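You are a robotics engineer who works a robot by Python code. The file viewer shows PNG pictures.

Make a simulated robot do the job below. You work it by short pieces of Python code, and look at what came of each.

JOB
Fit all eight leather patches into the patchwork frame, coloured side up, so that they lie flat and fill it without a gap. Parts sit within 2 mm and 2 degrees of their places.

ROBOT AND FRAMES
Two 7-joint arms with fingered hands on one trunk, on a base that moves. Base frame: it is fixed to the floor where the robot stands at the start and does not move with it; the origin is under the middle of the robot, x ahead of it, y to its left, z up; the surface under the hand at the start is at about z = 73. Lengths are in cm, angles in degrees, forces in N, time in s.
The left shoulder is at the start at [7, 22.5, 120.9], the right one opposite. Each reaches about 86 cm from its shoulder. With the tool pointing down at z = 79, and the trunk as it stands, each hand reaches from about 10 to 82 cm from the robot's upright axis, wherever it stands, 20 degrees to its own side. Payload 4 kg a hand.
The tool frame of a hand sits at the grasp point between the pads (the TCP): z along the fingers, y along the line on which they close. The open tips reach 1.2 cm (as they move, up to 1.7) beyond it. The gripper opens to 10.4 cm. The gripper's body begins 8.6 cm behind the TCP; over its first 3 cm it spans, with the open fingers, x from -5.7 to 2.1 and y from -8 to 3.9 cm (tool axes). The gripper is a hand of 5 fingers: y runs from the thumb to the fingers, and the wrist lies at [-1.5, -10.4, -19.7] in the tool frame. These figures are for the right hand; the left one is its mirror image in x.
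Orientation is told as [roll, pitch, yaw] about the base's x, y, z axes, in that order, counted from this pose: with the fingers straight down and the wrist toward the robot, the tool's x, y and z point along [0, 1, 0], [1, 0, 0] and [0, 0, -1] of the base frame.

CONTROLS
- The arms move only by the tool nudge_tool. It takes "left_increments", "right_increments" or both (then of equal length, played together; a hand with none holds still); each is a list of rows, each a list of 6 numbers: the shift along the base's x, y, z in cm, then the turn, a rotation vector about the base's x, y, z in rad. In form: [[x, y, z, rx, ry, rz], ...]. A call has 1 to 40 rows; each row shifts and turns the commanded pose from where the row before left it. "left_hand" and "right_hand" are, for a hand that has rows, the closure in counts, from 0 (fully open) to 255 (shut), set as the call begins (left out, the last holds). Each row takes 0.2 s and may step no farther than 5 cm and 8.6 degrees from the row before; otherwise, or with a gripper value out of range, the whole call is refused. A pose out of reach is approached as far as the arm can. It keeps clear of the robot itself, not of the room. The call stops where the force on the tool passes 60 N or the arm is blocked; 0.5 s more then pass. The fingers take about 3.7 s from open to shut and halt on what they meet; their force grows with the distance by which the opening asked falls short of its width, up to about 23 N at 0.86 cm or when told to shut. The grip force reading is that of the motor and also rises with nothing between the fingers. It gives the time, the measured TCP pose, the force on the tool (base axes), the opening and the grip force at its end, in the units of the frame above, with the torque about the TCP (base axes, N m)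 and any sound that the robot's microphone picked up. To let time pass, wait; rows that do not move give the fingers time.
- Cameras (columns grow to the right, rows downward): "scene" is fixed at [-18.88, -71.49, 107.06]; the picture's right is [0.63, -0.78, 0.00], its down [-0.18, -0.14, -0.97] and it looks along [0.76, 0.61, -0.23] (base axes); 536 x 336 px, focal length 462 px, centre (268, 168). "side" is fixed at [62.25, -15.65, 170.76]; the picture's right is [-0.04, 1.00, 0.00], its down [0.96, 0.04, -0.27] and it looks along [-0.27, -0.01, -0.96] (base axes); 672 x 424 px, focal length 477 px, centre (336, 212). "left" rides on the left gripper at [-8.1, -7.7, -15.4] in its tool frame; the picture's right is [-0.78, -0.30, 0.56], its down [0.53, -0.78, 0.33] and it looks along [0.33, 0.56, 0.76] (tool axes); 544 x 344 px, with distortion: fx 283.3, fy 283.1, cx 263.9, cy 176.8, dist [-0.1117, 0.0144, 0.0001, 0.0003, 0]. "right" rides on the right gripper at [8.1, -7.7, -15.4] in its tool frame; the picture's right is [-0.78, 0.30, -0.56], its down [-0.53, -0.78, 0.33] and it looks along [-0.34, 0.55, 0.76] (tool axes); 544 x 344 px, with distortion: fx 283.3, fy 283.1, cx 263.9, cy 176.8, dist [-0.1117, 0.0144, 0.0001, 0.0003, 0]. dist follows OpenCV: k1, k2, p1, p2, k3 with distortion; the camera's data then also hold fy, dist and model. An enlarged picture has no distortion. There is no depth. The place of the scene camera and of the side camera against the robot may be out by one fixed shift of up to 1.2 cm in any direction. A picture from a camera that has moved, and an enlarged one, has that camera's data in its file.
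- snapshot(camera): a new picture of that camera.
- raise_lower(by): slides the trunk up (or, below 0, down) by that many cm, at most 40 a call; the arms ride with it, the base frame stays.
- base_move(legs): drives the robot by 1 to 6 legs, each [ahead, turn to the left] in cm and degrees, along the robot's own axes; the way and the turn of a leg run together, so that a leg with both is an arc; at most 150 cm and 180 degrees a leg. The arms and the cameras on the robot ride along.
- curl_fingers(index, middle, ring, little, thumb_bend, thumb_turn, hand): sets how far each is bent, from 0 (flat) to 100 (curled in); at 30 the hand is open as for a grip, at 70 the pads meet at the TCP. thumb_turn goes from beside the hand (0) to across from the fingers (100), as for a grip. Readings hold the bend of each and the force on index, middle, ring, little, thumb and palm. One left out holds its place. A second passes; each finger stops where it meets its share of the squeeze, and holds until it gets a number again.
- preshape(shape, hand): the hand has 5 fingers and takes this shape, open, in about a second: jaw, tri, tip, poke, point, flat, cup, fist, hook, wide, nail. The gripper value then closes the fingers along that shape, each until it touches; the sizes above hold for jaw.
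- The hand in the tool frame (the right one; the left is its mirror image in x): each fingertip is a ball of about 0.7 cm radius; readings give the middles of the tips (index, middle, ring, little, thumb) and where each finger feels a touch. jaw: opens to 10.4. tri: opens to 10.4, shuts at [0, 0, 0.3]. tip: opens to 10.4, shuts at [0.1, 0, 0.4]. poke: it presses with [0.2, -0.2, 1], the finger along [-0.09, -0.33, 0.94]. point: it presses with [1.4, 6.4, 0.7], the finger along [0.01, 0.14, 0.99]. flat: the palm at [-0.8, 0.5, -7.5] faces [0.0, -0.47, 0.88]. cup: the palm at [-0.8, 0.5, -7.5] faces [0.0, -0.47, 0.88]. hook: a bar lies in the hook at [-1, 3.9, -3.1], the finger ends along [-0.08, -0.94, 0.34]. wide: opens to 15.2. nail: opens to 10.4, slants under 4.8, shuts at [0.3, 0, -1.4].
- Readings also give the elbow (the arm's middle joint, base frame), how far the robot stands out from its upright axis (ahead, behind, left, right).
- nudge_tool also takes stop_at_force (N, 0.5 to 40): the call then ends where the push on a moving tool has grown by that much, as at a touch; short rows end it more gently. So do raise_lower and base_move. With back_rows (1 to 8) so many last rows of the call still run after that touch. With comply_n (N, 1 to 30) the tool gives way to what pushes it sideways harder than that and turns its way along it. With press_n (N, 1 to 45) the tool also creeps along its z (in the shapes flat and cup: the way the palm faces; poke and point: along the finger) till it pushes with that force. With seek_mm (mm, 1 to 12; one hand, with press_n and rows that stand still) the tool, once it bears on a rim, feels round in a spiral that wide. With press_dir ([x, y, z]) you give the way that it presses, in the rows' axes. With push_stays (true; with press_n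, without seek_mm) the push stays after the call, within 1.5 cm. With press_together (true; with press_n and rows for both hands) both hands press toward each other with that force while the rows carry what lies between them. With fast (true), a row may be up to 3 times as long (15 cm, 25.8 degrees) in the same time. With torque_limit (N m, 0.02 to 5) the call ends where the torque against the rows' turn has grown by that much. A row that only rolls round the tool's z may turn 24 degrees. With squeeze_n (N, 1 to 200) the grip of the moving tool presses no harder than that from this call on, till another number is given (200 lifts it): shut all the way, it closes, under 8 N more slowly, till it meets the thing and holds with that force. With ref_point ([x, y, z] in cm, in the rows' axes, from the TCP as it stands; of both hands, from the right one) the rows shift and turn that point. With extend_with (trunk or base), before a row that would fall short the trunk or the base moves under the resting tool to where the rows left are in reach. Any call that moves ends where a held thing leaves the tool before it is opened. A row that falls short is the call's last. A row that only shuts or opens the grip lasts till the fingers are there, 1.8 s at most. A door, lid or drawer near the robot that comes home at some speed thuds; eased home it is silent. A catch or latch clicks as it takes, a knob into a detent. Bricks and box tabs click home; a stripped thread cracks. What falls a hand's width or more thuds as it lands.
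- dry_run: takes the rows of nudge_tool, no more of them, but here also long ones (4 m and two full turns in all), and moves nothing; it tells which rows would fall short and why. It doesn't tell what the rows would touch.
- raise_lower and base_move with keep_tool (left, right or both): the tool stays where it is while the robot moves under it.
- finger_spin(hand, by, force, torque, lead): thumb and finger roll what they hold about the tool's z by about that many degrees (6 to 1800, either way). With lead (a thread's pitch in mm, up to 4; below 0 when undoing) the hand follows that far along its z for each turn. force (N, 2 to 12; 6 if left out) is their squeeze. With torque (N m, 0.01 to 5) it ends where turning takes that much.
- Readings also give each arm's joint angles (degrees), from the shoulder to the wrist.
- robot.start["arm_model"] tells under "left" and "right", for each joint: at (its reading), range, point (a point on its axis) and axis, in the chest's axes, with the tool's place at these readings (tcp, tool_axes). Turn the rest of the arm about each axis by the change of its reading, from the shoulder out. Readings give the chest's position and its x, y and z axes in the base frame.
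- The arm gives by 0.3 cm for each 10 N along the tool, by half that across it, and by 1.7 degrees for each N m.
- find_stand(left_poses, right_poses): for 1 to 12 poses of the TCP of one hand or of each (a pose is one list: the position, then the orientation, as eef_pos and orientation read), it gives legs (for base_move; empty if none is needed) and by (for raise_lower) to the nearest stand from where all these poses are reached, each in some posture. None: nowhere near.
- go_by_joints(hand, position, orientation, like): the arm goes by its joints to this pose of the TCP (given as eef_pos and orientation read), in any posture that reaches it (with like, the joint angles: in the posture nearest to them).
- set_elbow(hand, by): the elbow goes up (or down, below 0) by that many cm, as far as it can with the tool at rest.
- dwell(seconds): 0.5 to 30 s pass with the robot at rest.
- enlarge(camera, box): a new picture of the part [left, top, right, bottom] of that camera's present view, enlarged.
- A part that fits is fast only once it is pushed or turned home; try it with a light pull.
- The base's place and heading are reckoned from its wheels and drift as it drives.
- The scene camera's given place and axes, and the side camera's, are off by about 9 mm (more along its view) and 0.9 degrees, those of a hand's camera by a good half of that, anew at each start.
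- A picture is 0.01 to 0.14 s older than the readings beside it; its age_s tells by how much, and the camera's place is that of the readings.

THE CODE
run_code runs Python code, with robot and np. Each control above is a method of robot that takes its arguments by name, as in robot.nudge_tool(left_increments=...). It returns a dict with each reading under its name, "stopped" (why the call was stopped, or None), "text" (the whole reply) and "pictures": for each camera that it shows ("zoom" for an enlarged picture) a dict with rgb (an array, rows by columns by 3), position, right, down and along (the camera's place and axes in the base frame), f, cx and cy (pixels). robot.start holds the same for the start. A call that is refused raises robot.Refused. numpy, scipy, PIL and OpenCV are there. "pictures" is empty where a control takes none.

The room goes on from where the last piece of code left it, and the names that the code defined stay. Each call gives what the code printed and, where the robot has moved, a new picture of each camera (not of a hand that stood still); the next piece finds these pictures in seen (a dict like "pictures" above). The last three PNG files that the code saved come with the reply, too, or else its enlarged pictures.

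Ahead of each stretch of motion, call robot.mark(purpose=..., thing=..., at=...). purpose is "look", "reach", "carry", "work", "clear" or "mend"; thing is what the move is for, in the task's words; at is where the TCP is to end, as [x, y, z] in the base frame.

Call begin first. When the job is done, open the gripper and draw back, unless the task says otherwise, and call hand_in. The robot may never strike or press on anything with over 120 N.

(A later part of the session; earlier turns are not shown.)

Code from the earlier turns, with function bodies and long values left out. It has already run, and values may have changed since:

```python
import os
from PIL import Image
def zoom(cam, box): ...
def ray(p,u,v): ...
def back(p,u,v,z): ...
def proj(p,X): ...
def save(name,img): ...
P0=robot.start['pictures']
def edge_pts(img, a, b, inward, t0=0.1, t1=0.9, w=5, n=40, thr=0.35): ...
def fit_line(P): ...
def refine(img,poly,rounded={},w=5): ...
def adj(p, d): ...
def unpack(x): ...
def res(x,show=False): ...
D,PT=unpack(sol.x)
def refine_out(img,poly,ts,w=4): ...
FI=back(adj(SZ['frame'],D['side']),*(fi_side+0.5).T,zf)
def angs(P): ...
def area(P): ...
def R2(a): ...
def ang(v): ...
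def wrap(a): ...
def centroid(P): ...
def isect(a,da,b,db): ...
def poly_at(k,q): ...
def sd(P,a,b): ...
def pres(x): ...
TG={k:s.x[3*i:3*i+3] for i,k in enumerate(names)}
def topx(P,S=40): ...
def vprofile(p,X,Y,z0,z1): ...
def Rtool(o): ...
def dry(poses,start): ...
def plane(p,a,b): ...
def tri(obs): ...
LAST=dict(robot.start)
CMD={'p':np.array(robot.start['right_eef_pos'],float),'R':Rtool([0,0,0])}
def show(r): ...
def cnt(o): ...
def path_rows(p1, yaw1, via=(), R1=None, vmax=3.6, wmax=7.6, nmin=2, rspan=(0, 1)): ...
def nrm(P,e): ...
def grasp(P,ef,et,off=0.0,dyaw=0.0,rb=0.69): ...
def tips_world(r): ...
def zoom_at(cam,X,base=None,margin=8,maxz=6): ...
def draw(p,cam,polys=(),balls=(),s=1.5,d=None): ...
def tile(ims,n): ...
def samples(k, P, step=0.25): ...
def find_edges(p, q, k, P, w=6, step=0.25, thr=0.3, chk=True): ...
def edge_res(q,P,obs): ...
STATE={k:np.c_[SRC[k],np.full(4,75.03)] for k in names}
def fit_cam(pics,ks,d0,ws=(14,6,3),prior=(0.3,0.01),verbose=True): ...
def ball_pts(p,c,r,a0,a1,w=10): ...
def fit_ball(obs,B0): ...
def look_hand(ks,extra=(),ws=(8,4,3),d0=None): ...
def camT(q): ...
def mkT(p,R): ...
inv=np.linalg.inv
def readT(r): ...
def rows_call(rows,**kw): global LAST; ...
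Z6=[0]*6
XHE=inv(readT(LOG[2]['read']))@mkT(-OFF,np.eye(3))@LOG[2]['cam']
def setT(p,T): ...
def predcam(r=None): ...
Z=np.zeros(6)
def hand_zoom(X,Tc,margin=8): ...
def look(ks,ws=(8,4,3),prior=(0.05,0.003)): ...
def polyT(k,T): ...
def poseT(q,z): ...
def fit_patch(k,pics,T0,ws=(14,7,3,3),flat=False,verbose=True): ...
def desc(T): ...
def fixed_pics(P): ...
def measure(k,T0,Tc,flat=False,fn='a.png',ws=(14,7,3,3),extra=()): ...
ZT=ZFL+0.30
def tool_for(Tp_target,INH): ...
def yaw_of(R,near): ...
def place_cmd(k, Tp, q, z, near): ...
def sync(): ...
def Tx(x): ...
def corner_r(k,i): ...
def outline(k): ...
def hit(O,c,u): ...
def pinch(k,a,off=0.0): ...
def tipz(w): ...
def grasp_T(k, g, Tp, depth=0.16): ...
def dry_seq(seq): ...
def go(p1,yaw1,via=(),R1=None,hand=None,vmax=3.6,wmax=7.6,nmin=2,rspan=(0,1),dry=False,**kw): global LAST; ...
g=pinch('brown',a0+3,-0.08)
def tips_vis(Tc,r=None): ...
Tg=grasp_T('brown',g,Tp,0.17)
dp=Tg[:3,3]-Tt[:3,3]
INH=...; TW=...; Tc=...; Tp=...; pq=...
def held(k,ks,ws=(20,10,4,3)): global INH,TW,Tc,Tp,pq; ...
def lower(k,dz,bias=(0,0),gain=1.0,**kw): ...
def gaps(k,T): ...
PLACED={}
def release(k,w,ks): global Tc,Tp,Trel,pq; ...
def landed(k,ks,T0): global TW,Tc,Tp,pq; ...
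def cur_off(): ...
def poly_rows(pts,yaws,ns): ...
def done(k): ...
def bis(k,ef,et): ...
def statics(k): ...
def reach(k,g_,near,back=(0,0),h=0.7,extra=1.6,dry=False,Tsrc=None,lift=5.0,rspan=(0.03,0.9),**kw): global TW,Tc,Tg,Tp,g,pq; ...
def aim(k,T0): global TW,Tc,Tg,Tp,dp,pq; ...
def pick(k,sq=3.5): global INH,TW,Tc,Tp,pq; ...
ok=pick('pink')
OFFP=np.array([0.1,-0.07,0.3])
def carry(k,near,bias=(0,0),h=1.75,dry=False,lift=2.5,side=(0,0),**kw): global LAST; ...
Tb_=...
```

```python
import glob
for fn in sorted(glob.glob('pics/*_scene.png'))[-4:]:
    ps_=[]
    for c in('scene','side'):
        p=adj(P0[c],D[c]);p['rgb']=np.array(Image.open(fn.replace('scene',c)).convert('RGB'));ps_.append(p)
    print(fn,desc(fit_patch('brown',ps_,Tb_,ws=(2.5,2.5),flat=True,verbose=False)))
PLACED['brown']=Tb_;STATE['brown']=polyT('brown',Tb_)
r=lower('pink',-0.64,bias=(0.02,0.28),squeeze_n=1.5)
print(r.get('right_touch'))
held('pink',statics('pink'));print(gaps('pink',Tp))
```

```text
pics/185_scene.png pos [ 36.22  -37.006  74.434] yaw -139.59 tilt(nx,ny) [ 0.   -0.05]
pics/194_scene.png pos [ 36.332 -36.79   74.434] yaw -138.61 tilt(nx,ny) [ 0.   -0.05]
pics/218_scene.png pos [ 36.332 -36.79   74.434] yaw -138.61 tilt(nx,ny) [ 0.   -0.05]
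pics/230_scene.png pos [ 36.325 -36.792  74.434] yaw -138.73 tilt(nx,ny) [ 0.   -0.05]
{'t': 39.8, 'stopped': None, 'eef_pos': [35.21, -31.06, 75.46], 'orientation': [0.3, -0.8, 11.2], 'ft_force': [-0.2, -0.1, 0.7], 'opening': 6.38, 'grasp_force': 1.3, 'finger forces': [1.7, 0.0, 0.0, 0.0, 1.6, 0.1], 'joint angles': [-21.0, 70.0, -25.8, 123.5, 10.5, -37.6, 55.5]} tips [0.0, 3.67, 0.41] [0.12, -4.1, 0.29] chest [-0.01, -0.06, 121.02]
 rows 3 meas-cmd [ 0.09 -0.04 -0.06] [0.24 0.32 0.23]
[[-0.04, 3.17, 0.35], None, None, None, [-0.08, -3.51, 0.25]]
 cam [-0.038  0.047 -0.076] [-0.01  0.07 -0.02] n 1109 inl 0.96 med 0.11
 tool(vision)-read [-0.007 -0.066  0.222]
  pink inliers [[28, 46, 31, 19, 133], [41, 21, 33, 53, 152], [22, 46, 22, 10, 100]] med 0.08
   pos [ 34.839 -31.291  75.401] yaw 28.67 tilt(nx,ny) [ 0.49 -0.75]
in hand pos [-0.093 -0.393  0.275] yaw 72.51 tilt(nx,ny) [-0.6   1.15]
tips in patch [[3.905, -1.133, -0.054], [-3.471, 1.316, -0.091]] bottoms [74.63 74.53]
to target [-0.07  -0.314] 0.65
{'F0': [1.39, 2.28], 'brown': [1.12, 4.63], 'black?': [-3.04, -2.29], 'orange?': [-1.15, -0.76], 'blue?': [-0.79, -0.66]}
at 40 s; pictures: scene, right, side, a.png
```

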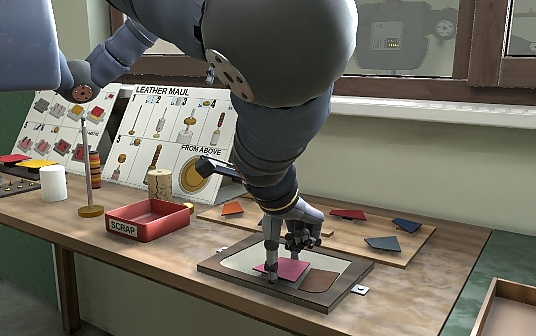

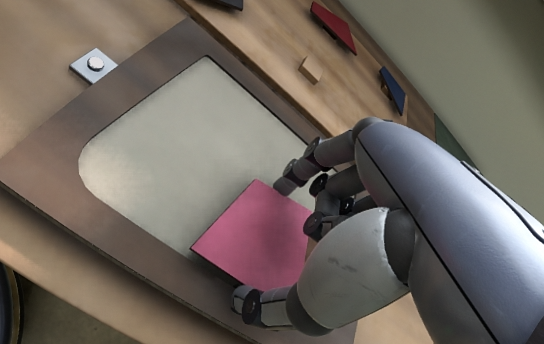

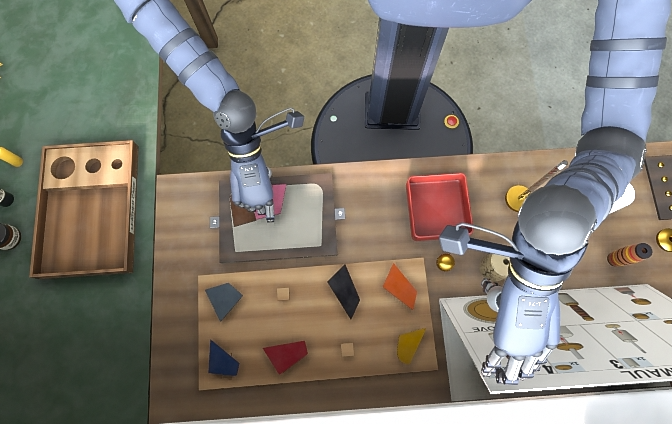

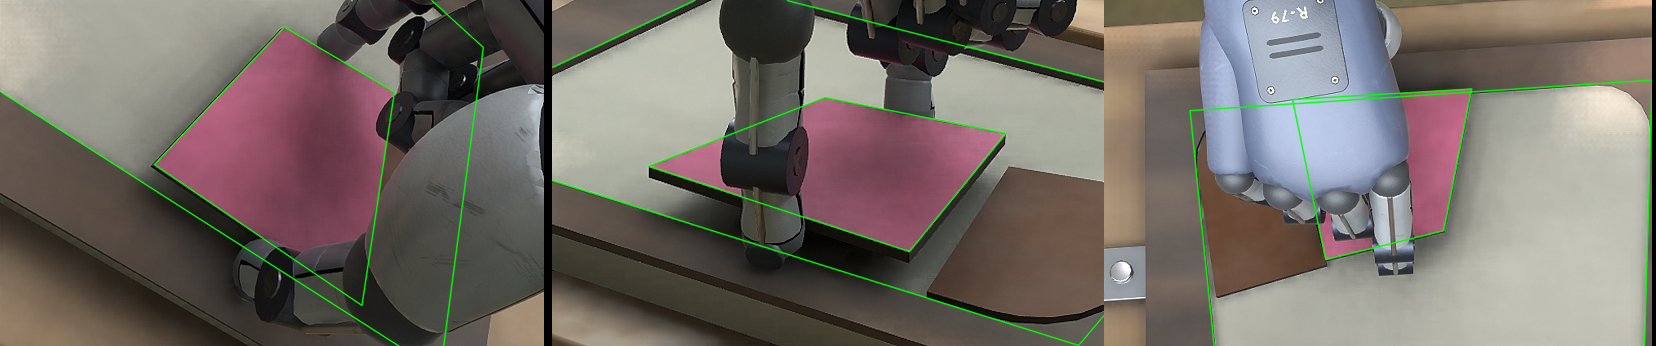

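```python
release('pink',g['w'],statics('pink'))
```

```text
{'t': 41.2, 'stopped': None, 'eef_pos': [35.21, -31.06, 75.46], 'orientation': [0.3, -0.8, 11.2], 'ft_force': [0.2, -0.1, -0.2], 'opening': 7.61, 'grasp_force': 0.0, 'finger forces': [0.0, 0.0, 0.0, 0.0, 0.0, 0.1], 'joint angles': [-21.0, 70.0, -25.8, 123.5, 10.5, -37.6, 55.5]} tips [0.01, 4.52, 0.37] [0.02, -4.63, 0.29] chest [-0.01, -0.06, 121.02]
 meas-cmd [ 0.09 -0.04 -0.06] [0.24 0.32 0.23]
 cam [-0.035  0.041 -0.081] [-0.01  0.07  0.  ] n 1130 inl 0.95 med 0.1
 tool(vision)-read [-0.006 -0.063  0.229]
  pink inliers [[37, 46, 36, 33, 158], [41, 20, 35, 53, 152], [22, 46, 23, 9, 101]] med 0.12
   pos [ 34.843 -31.301  74.439] yaw 28.71 tilt(nx,ny) [0.01 0.07]
to target [-0.074 -0.305] 0.61 corner z [74.44 74.43 74.43 74.44]
gaps mm {'F0': [1.45, 2.29], 'brown': [1.04, 4.51], 'black?': [-2.93, -2.21], 'orange?': [-1.15, -0.79], 'blue?': [-0.81, -0.7]}
shift in tool axes [-0.01  -0.016  0.962] turn 0.03
at 41 s; pictures: scene, right, side, a.png
```

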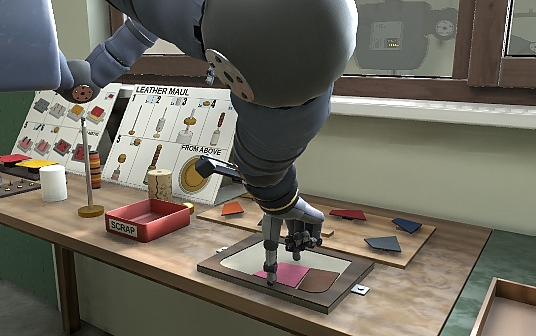

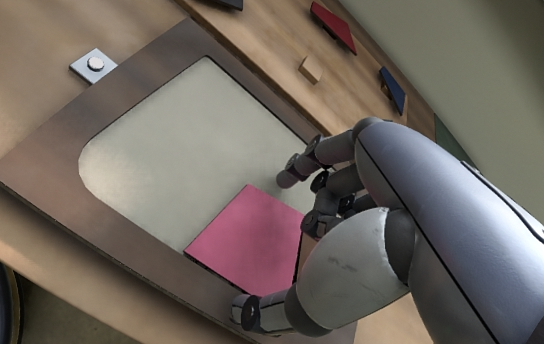

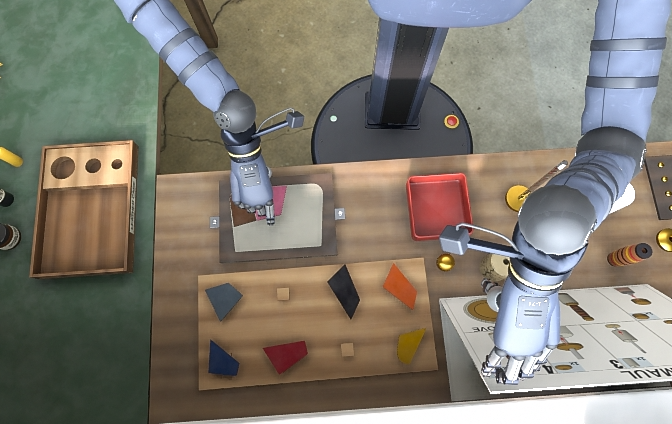

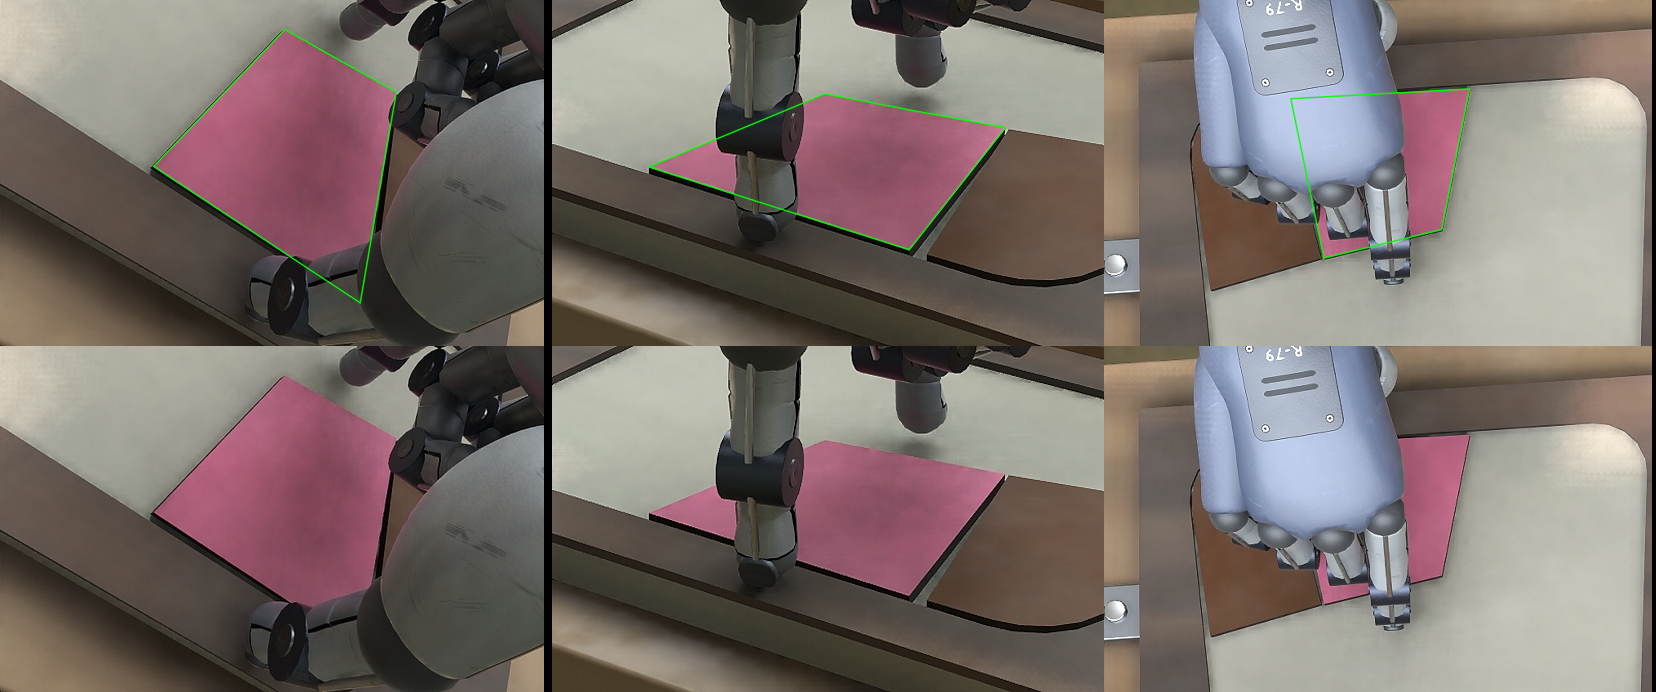

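```python
P=polyT('pink',Tp)[:,:2];Q=poly_at('pink',TG['pink'])
ye=ang(Q[2]-Q[1]);n=nrm(Q,1)
c=P[1]+3.55*(P[2]-P[1])/np.linalg.norm(P[2]-P[1])+n*0.92
off=cur_off();print(off,ye)
pA=np.r_[c,75.6]-off
robot.mark(purpose='work',thing='pink leather patch',at=(pA-np.r_[n*0.75,0]).tolist())
r=go(pA,ye,via=[CMD['p']+[0,0,1.0],pA+[0,0,1.2],pA+[0,0,1.0]],hand=cnt(3.0),vmax=0.62,squeeze_n=200)
print(r.get('right_touch'))
landed('pink',statics('pink'),Tp);P=polyT('pink',Tp)[:,:2]
Tt=Tc@inv(XHE);print('tcp',Tt[:3,3],ang(Tt[:2,1]),'tips',TW,'dist to e1',sd(TW[:,:2],P[1],P[2]),'to goal edge',sd(TW[:,:2],Q[1],Q[2]),sd(Tt[:2,3],Q[1],Q[2]))
```

```text
[ 0.08574285 -0.10057671  0.16948066] -6.585855941250628
{'t': 43.5, 'stopped': None, 'eef_pos': [35.0, -26.87, 75.37], 'orientation': [0.1, 0.1, -6.5], 'ft_force': [0.3, 0.2, -0.3], 'opening': 2.99, 'grasp_force': 0.0, 'finger forces': [0.0, 0.1, 0.0, 0.0, 0.1, 0.1], 'joint angles': [-18.2, 52.8, -26.7, 128.1, 0.2, -61.8, 62.5]} tips [0.03, 2.15, 0.44] [0.02, -2.26, 0.28] chest [-0.01, -0.05, 121.02]
 rows 10 meas-cmd [ 0.1   0.18 -0.06] [0.11 0.09 0.09]
None
 cam [0.055 0.052 0.017] [-0.07  0.13  0.12] n 1083 inl 0.95 med 0.1
 tool(vision)-read [ 0.043 -0.167  0.205]
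  pink inliers [[0, 29, 13, 0, 44], [56, 46, 37, 53, 192], [1, 0, 31, 46, 78]] med 0.07
   pos [ 34.84  -31.298  74.436] yaw 28.70 tilt(nx,ny) [0.02 0.04]
to target [-0.071 -0.308] 0.62 corner z [74.44 74.43 74.43 74.44]
gaps mm {'F0': [1.41, 2.27], 'brown': [1.07, 4.55], 'black?': [-2.97, -2.24], 'orange?': [-1.13, -0.77], 'blue?': [-0.79, -0.67]}
tcp [ 35.04256982 -27.03735464  75.57511943] -6.671325133308498 tips [[ 37.18120236 -27.25694175  75.13349475]
 [ 32.80000938 -26.75468989  75.29686899]] dist to e1 [1.08969602 1.03816183] to goal edge [1.38384417 1.38029429] 1.3566983817768745
at 44 s; pictures: scene, right, side, a.png
```

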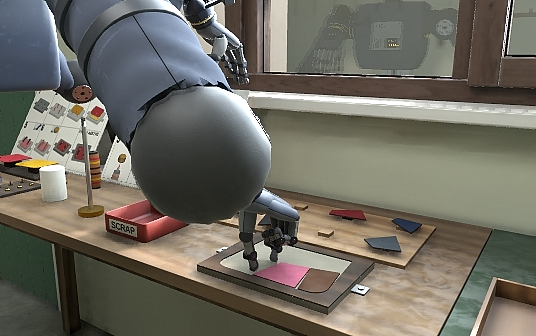

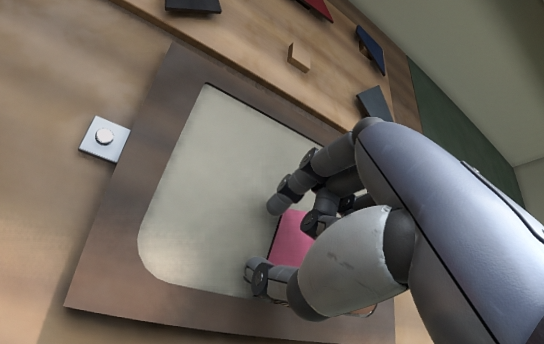

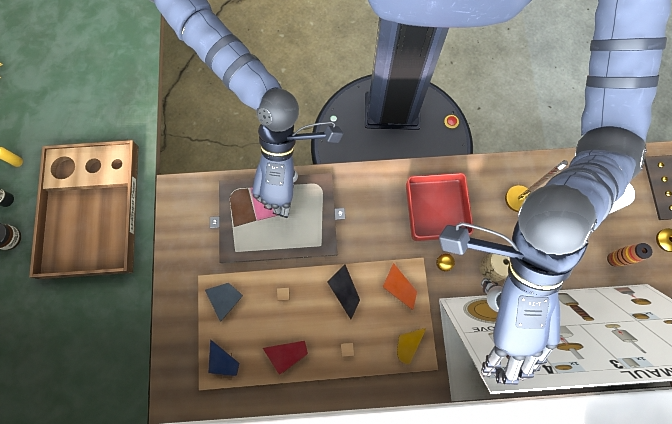

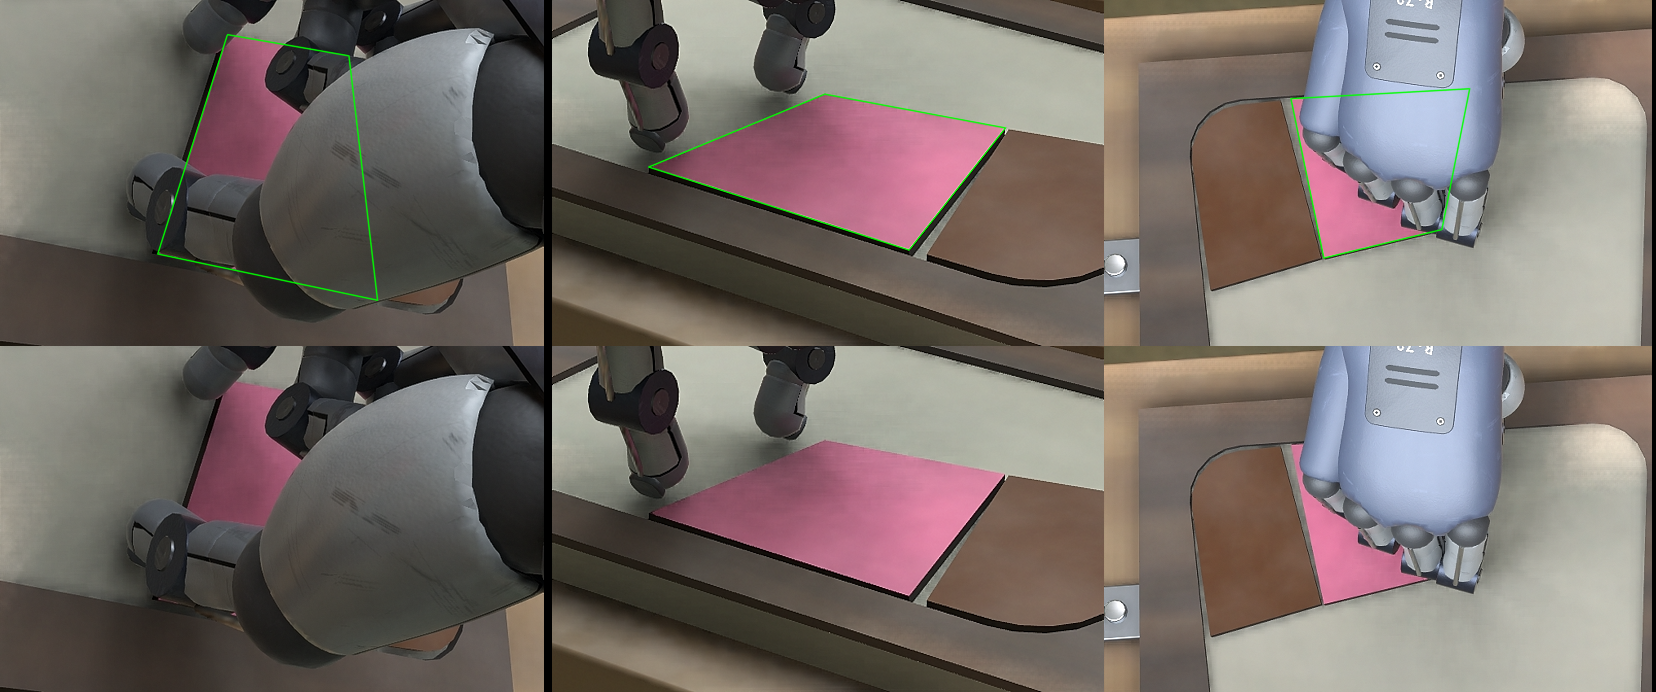

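```python
d1_=-n*0.48;d2_=R2(-109)@[0.42,0]
r=rows_call([[*(d1_*.45),-0.02,0,0,0],[*(d1_*.55),0,0,0,0],[*(d2_*.45),0,0,0,0],[*(d2_*.35),0,0,0,0],[*(d2_*.2),0,0,0,0]])
print(r.get('right_touch'))
def recheck(ks,useh=False):
    for k in ks:
        T,_=measure(k,PLACED[k],Tc if useh else None,fn=None,ws=(16,8,3,3));PLACED[k]=T;STATE[k]=polyT(k,T)
    for k in ks:
        T=PLACED[k];print(k,'err mm',np.round((T[:2,3]-TG[k][:2])*10,2),'deg',round(wrap(ang(T[:2,0])-TG[k][2]),2),'z',np.round(STATE[k][:,2],2),gaps(k,T))
landed('pink',statics('pink'),poseT(TG['pink'],ZT));P=polyT('pink',Tp)[:,:2];done('pink')
print('dist to e1',sd(TW[:,:2],P[1],P[2]))
recheck(['brown'])
```

```text
{'t': 44.8, 'stopped': None, 'eef_pos': [34.7, -27.97, 75.6], 'orientation': [0.1, 0.1, -6.5], 'ft_force': [1.0, 0.3, 0.0], 'opening': 3.0, 'grasp_force': 0.1, 'finger forces': [0.0, 0.1, 0.0, 0.0, 0.4, 0.0], 'joint angles': [-19.8, 54.7, -25.3, 128.3, 1.0, -60.2, 63.2]} tips [0.03, 2.15, 0.44] [0.02, -2.26, 0.28] chest [-0.02, -0.05, 121.02]
 meas-cmd [-0.01 -0.04  0.19] [0.11 0.09 0.09]
[None, None, None, None, [-0.37, -2.59, 1.2]]
 cam [-0.115 -0.024  0.096] [-0.1   0.1   0.09] n 1084 inl 0.94 med 0.1
 tool(vision)-read [ 0.101 -0.027  0.07 ]
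  pink inliers [[0, 26, 16, 0, 42], [56, 44, 36, 53, 192], [0, 0, 30, 35, 65]] med 0.11
   pos [ 34.807 -31.541  74.435] yaw 30.85 tilt(nx,ny) [-0.01  0.03]
to target [-0.037 -0.065] -1.53 corner z [74.44 74.43 74.43 74.44]
gaps mm {'F0': [2.26, 0.2], 'brown': [0.17, 0.9], 'black?': [0.96, -0.71], 'orange?': [0.61, -0.42], 'blue?': [-0.46, -0.84]}
dist to e1 [0.28692005 0.39973174]
  brown inliers [[35, 42, 10, 53, 140], [35, 31, 6, 36, 116]] med 0.1
   pos [ 36.28  -36.817  74.437] yaw -138.59 tilt(nx,ny) [ 0.05 -0.09]
brown err mm [1.55 1.03] deg 2.1 z [74.44 74.43 74.44 74.44] {'F0': [3.36, 1.94], 'F3': [3.03, 0.05], 'blue?': [-2.2, -0.4], 'pink': [0.15, 0.92]}
at 45 s; pictures: scene, right, side, a.png
```

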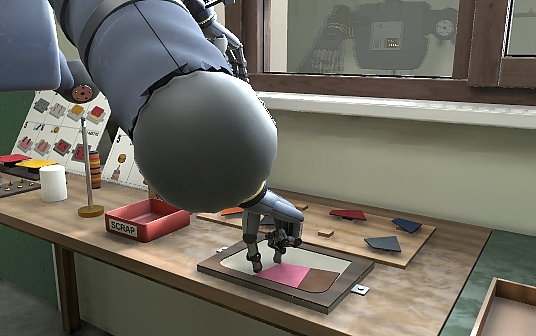

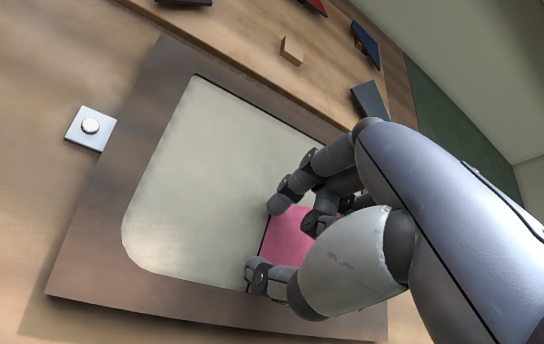

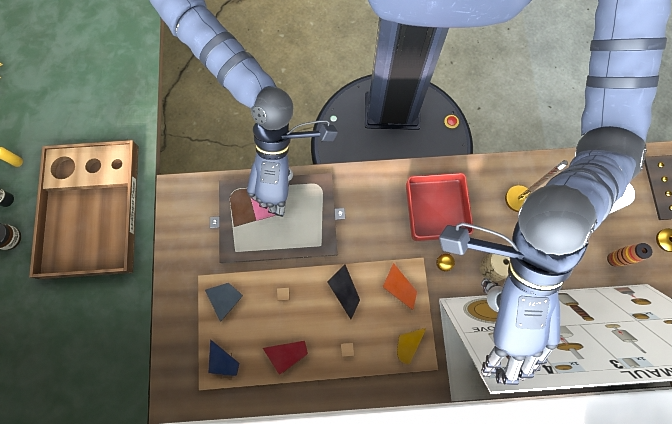

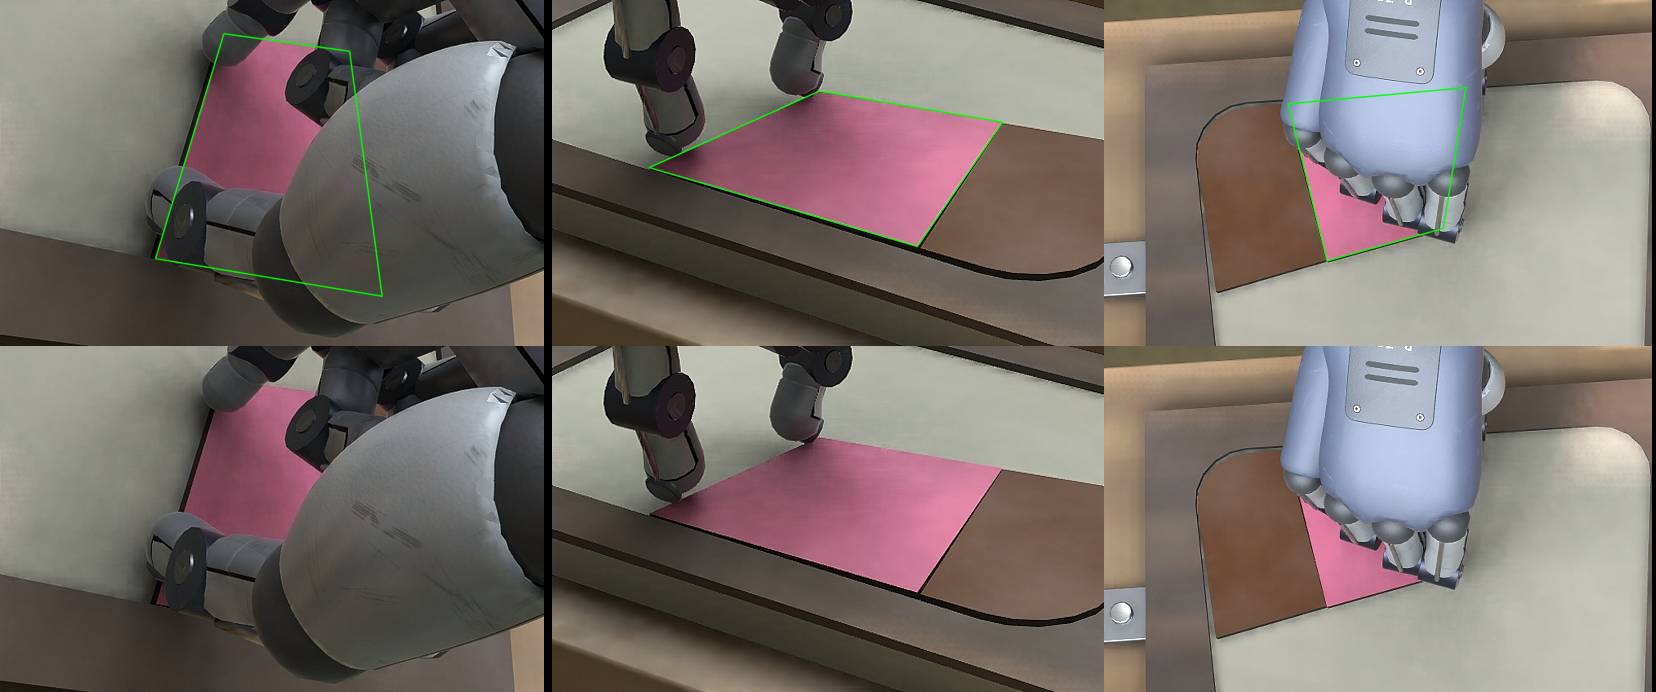

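```python
d=-n*0.14+np.array([0.03,0])
r=rows_call([[*(d*.3),-0.07,0,0,np.radians(-0.7)],[*(d*.4),-0.05,0,0,np.radians(-1.0)],[*(d*.3),0,0,0,np.radians(-0.7)]])
print(r.get('right_touch'))
landed('pink',statics('pink'),poseT(TG['pink'],ZT));P=polyT('pink',Tp)[:,:2];done('pink')
print('dist to e1',sd(TW[:,:2],P[1],P[2]),TW)
recheck(['brown'])
```

```text
{'t': 45.7, 'stopped': None, 'eef_pos': [34.76, -27.93, 75.56], 'orientation': [0.1, 0.1, -8.9], 'ft_force': [-0.9, 0.1, 2.8], 'opening': 3.11, 'grasp_force': 0.2, 'finger forces': [1.1, 0.0, 0.0, 0.0, 1.5, 0.0], 'joint angles': [-19.7, 53.3, -25.0, 128.3, 0.0, -62.1, 64.3]} tips [0.03, 2.15, 0.44] [0.02, -2.26, 0.28] chest [-0.03, -0.04, 121.02]
 meas-cmd [0.04 0.14 0.27] [0.11 0.08 0.09]
[[-0.1, 2.31, 1.13], None, None, None, [-0.37, -2.46, 1.1]]
 cam [-0.028  0.031  0.12 ] [0.01 0.13 0.  ] n 1132 inl 0.95 med 0.09
 tool(vision)-read [ 0.116 -0.131  0.096]
  pink inliers [[0, 24, 15, 0, 39], [56, 45, 37, 53, 192], [0, 0, 29, 36, 65]] med 0.06
   pos [ 34.789 -31.564  74.436] yaw 30.32 tilt(nx,ny) [0.   0.09]
to target [-0.02  -0.041] -1.0 corner z [74.44 74.43 74.43 74.44]
gaps mm {'F0': [1.71, 0.36], 'brown': [-0.35, 1.1], 'black?': [0.85, -0.23], 'orange?': [0.66, -0.03], 'blue?': [-0.06, -0.32]}
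dist to e1 [0.18686085 0.43509893] [[ 37.00412401 -28.36496995  75.21466701]
 [ 32.64623376 -27.68943605  75.37667477]]
  brown inliers [[35, 42, 10, 53, 140], [35, 29, 7, 39, 118]] med 0.12
   pos [ 36.28  -36.829  74.437] yaw -138.76 tilt(nx,ny) [ 0.06 -0.11]
brown err mm [1.55 0.91] deg 1.94 z [74.44 74.43 74.43 74.44] {'F0': [3.28, 1.97], 'F3': [2.8, 0.05], 'blue?': [-2.09, -0.42], 'pink': [-0.13, 1.11]}
at 46 s; pictures: scene, side, a.png
```

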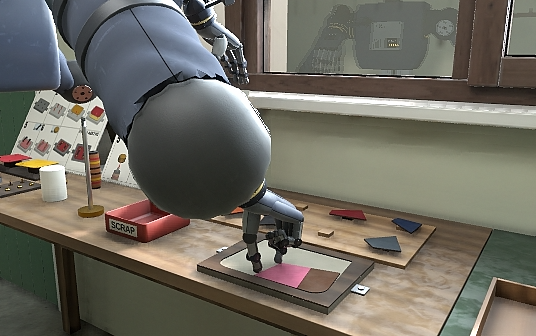

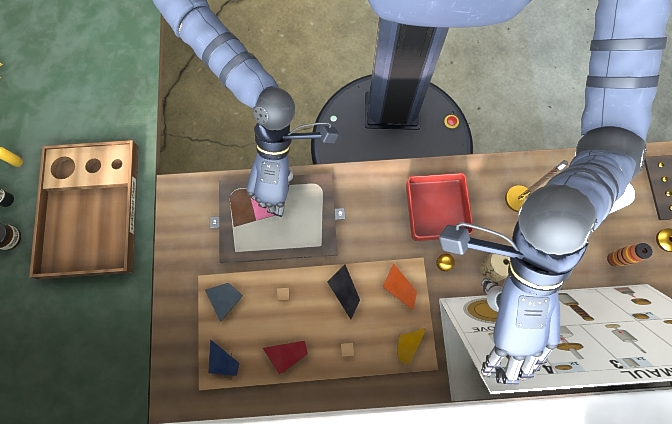

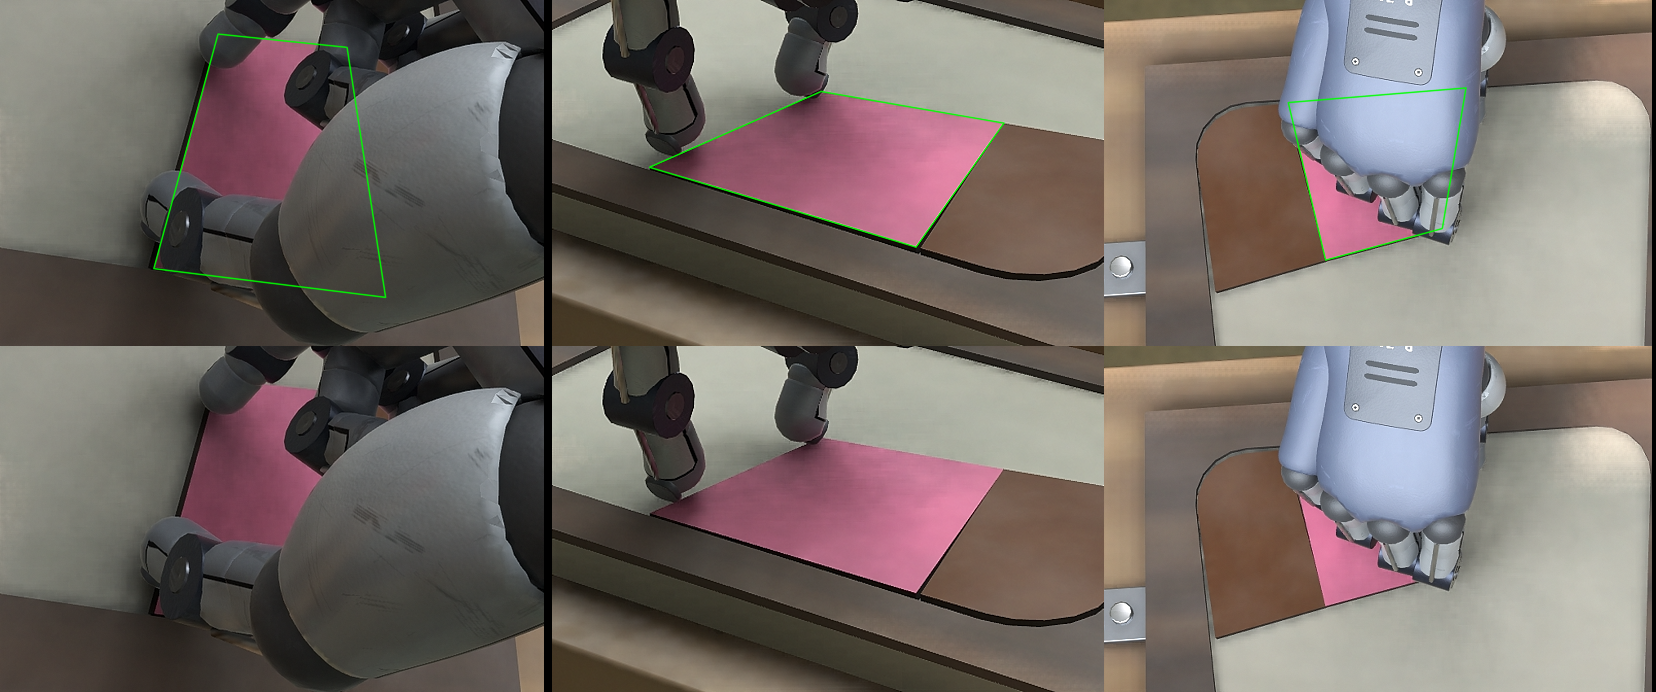

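```python
def go2(pre,p1,yaw1,via=(),R1=None,hand=None,vmax=3.6,wmax=7.6,rspan=(0,1),dry=False,**kw):
    global LAST
    sv=dict(CMD);CMD['p']=CMD['p']+np.sum(np.array(pre).reshape(-1,3),0)
    via=[v(CMD['p']) if callable(v) else v for v in via]
    rows,p,R=path_rows(p1,yaw1,via,R1,vmax,wmax,2,rspan);CMD.update(sv);rows=[[*map(float,x),0,0,0] for x in pre]+rows
    if dry: return len(rows),robot.dry_run(right_increments=rows)['text'].split('\n')[0]
    if hand is not None: kw['right_hand']=hand
    r=robot.nudge_tool(right_increments=rows,**kw);CMD.update(p=p,R=R,yaw=yaw1);LAST=r;show(r)
    print(' rows',len(rows),'meas-cmd',np.round(np.array(r['right_eef_pos'])-p,2),r.get('right_touch'))
    if r['stopped']: sync();raise RuntimeError(r['stopped'])
    return r
Q=poly_at('brown',TG['brown']);ye=ang(Q[1]-Q[0]);n2=nrm(Q,0);u2=(Q[0]-Q[1])/np.linalg.norm(Q[0]-Q[1])
c=Q[1]+4.2*u2+n2*1.15
pA=np.r_[c,75.5]-np.array([0.1,-0.07,0.25]);print(pA,ye)
robot.mark(purpose='work',thing='brown and pink leather patches',at=(pA-np.r_[n2*0.7,0]).tolist())
args=dict(pre=[[*(n*0.2),0.1],[*(n*0.25),0.25]],p1=pA,yaw1=ye,via=[lambda p:p+[0,0,1.0],pA+[0,0,1.3],pA+[0,0,1.1]],vmax=1.2,rspan=(0.05,0.95))
print(go2(**args,dry=True))
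r=go2(**args)
Tc,pics=look(statics('pink'),ws=(20,10,4,3),prior=(0.3,0.01));TW=tips_vis(Tc);Tt=Tc@inv(XHE)
recheck(['brown','pink'])
print('tcp',Tt[:3,3],ang(Tt[:2,1]),'tips',TW,'to goal edge',sd(TW[:,:2],Q[0],Q[1]),sd(Tt[:2,3],Q[0],Q[1]))
def view(P,fn='a.png'):
    pics=[hand_zoom(P,Tc,14)]+fixed_pics(P);save(fn,tile([draw(p,None,[],d=Z,s=346/p['rgb'].shape[0]) for p in pics],3))
view(np.r_[STATE['brown'],STATE['pink'],TW])
```

```text
[ 40.2719683  -33.90482646  75.25      ] -73.44511648505993
(14, 'every row is in reach')
{'t': 48.7, 'stopped': None, 'eef_pos': [40.24, -33.73, 75.17], 'orientation': [0.2, 0.1, -73.3], 'ft_force': [-0.3, -0.3, -0.7], 'opening': 3.07, 'grasp_force': 0.1, 'finger forces': [0.1, 0.1, 0.0, 0.0, 0.0, 0.0], 'joint angles': [-2.7, 26.1, -17.0, 112.7, -13.3, -103.2, 90.1]} tips [0.03, 2.15, 0.44] [0.02, -2.26, 0.28] chest [-0.02, -0.05, 120.94]
 rows 14 meas-cmd [-0.03  0.17 -0.08] None
 cam [ 0.022 -0.178  0.056] [ 0.06  0.22 -0.  ] n 536 inl 0.96 med 0.12
 tool(vision)-read [ 0.156 -0.256  0.26 ]
  brown inliers [[32, 42, 10, 48, 137], [0, 0, 0, 0, 0]] med 0.04
   pos [ 36.175 -36.892  74.497] yaw -138.79 tilt(nx,ny) [ 0.05 -0.01]
  pink inliers [[56, 46, 37, 53, 192], [0, 4, 10, 0, 15]] med 0.03
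   pos [ 34.741 -31.48   74.435] yaw 29.72 tilt(nx,ny) [0.01 0.02]
brown err mm [0.5  0.28] deg 1.91 z [74.5  74.49 74.5  74.5 ] {'F0': [2.15, 0.86], 'F3': [2.36, -0.36], 'blue?': [-0.87, 0.77], 'pink': [0.75, 2.71]}
pink err mm [-0.28  1.26] deg 0.4 z [74.44 74.43 74.43 74.44] {'F0': [0.92, 0.38], 'brown': [0.75, 2.71], 'black?': [-0.34, -0.76], 'orange?': [0.67, 0.38], 'blue?': [0.34, 0.23]}
tcp [ 40.39586649 -33.98618292  75.4304369 ] -73.33835118896508 tips [[ 41.04150397 -36.03765798  74.99271289]
 [ 39.76732833 -31.81555705  75.14808405]] to goal edge [1.20401142 1.18567257] 1.1696717060908386
at 49 s; pictures: scene, right, side, a.png
```

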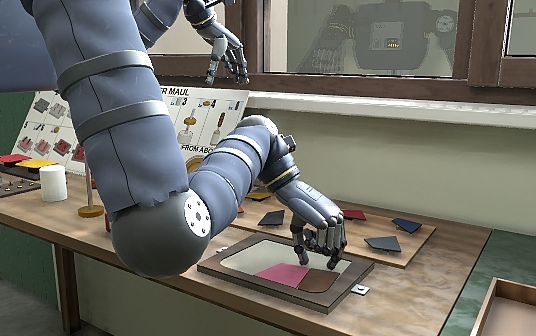

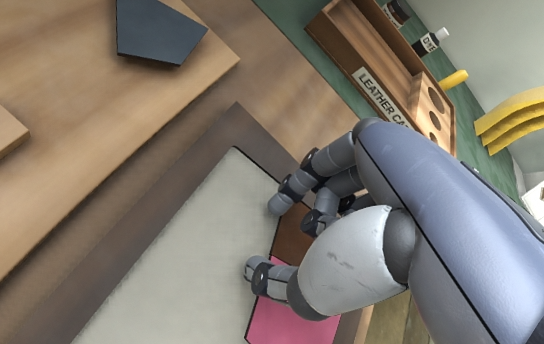

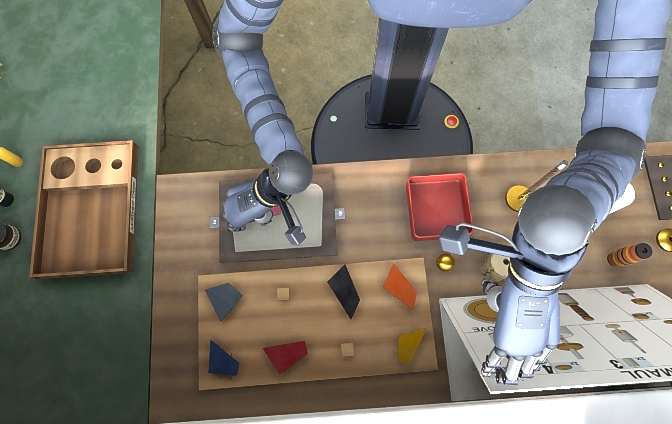

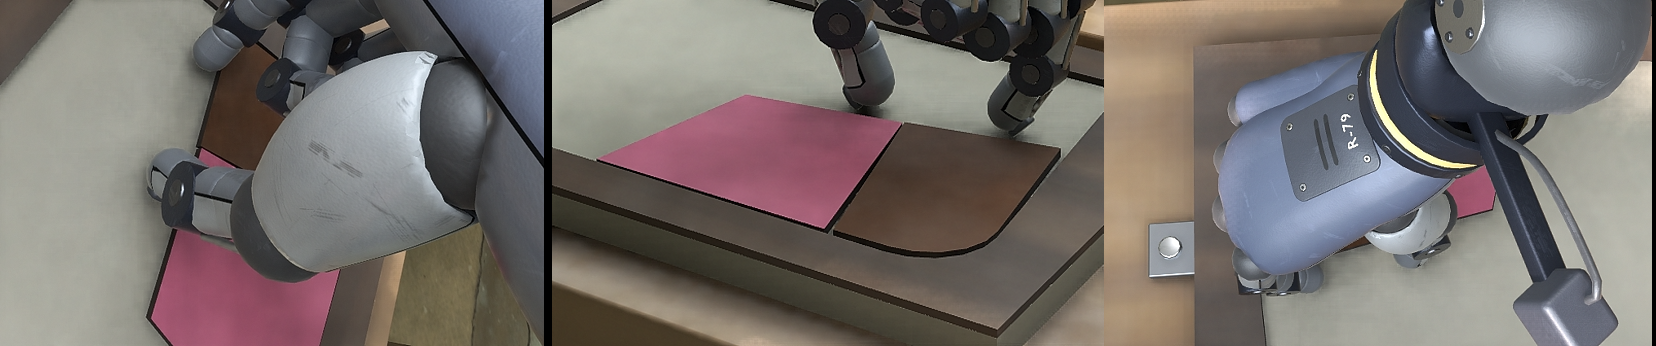

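```python
def recheck(ks,useh=True,flat=True):
    for k in ks:
        T0=PLACED[k]
        if flat: T0=poseT([*T0[:2,3],ang(T0[:2,0])],ZT)
        T,_=measure(k,T0,Tc if useh else None,fn=None,ws=(16,8,3,3),flat=flat);PLACED[k]=T;STATE[k]=polyT(k,T)
    for k in ks:
        T=PLACED[k];print(k,'err mm',np.round((T[:2,3]-TG[k][:2])*10,2),'deg',round(wrap(ang(T[:2,0])-TG[k][2]),2),'' if flat else np.round(STATE[k][:,2],2),gaps(k,T))
d=-n2*0.76-u2*0.1
r=rows_call([[*(d*f),z,0,0,0] for f,z in[(0.25,-0.02),(0.3,-0.02),(0.2,0),(0.15,0),(0.1,0)]]);print(r.get('right_touch'))
Tc,pics=look(statics('pink'),ws=(20,10,4,3),prior=(0.3,0.01));TW=tips_vis(Tc);Tt=Tc@inv(XHE)
PLACED['brown']=poseT(TG['brown'],ZT)
recheck(['brown','pink'])
print('tcp',Tt[:3,3],ang(Tt[:2,1]),'to goal edge',sd(TW[:,:2],Q[0],Q[1]),sd(Tt[:2,3],Q[0],Q[1]))
view(np.r_[STATE['brown'],STATE['pink'],TW])
```

```text
{'t': 50.1, 'stopped': None, 'eef_pos': [39.64, -34.28, 75.25], 'orientation': [0.3, 0.0, -73.2], 'ft_force': [0.8, -0.4, -0.2], 'opening': 3.11, 'grasp_force': 0.1, 'finger forces': [0.5, 0.0, 0.1, 0.0, 1.0, 0.1], 'joint angles': [-4.1, 26.7, -16.4, 113.7, -13.1, -102.8, 90.2]} tips [0.03, 2.15, 0.44] [0.06, -2.28, 0.23] chest [0.01, -0.05, 120.95]
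 meas-cmd [ 0.07 -0.06  0.04] [ 0.09 -0.29  0.25]
[[0.32, 2.38, 1.16], None, None, None, [-0.49, -2.66, 0.84]]
 cam [-0.164 -0.007  0.044] [ 0.13  0.31 -0.01] n 550 inl 0.98 med 0.17
 tool(vision)-read [ 0.151 -0.083  0.131]
  brown inliers [[19, 9, 0, 15, 45], [27, 42, 10, 51, 130], [11, 0, 0, 0, 13]] med 0.21
   pos [ 36.04  -36.947  74.435] yaw -140.75 tilt(nx,ny) [0. 0.]
  pink inliers [[0, 0, 0, 0, 35], [56, 46, 35, 53, 192], [0, 4, 15, 0, 19]] med 0.06
   pos [ 34.663 -31.508  74.435] yaw 29.26 tilt(nx,ny) [0. 0.]
brown err mm [-0.85 -0.27] deg -0.05  {'F0': [-0.14, -0.01], 'F3': [0.69, 0.77], 'blue?': [1.48, 1.47], 'pink': [1.84, 1.9]}
pink err mm [-1.06  0.97] deg -0.06  {'F0': [-0.19, -0.1], 'brown': [1.84, 1.9], 'black?': [-0.29, -0.19], 'orange?': [1.35, 1.35], 'blue?': [1.32, 1.31]}
tcp [ 39.79084329 -34.36264717  75.38061584] -73.22453891429966 to goal edge [0.52141073 0.53403487] 0.4824610498836129
at 50 s; pictures: scene, right, side, a.png
```

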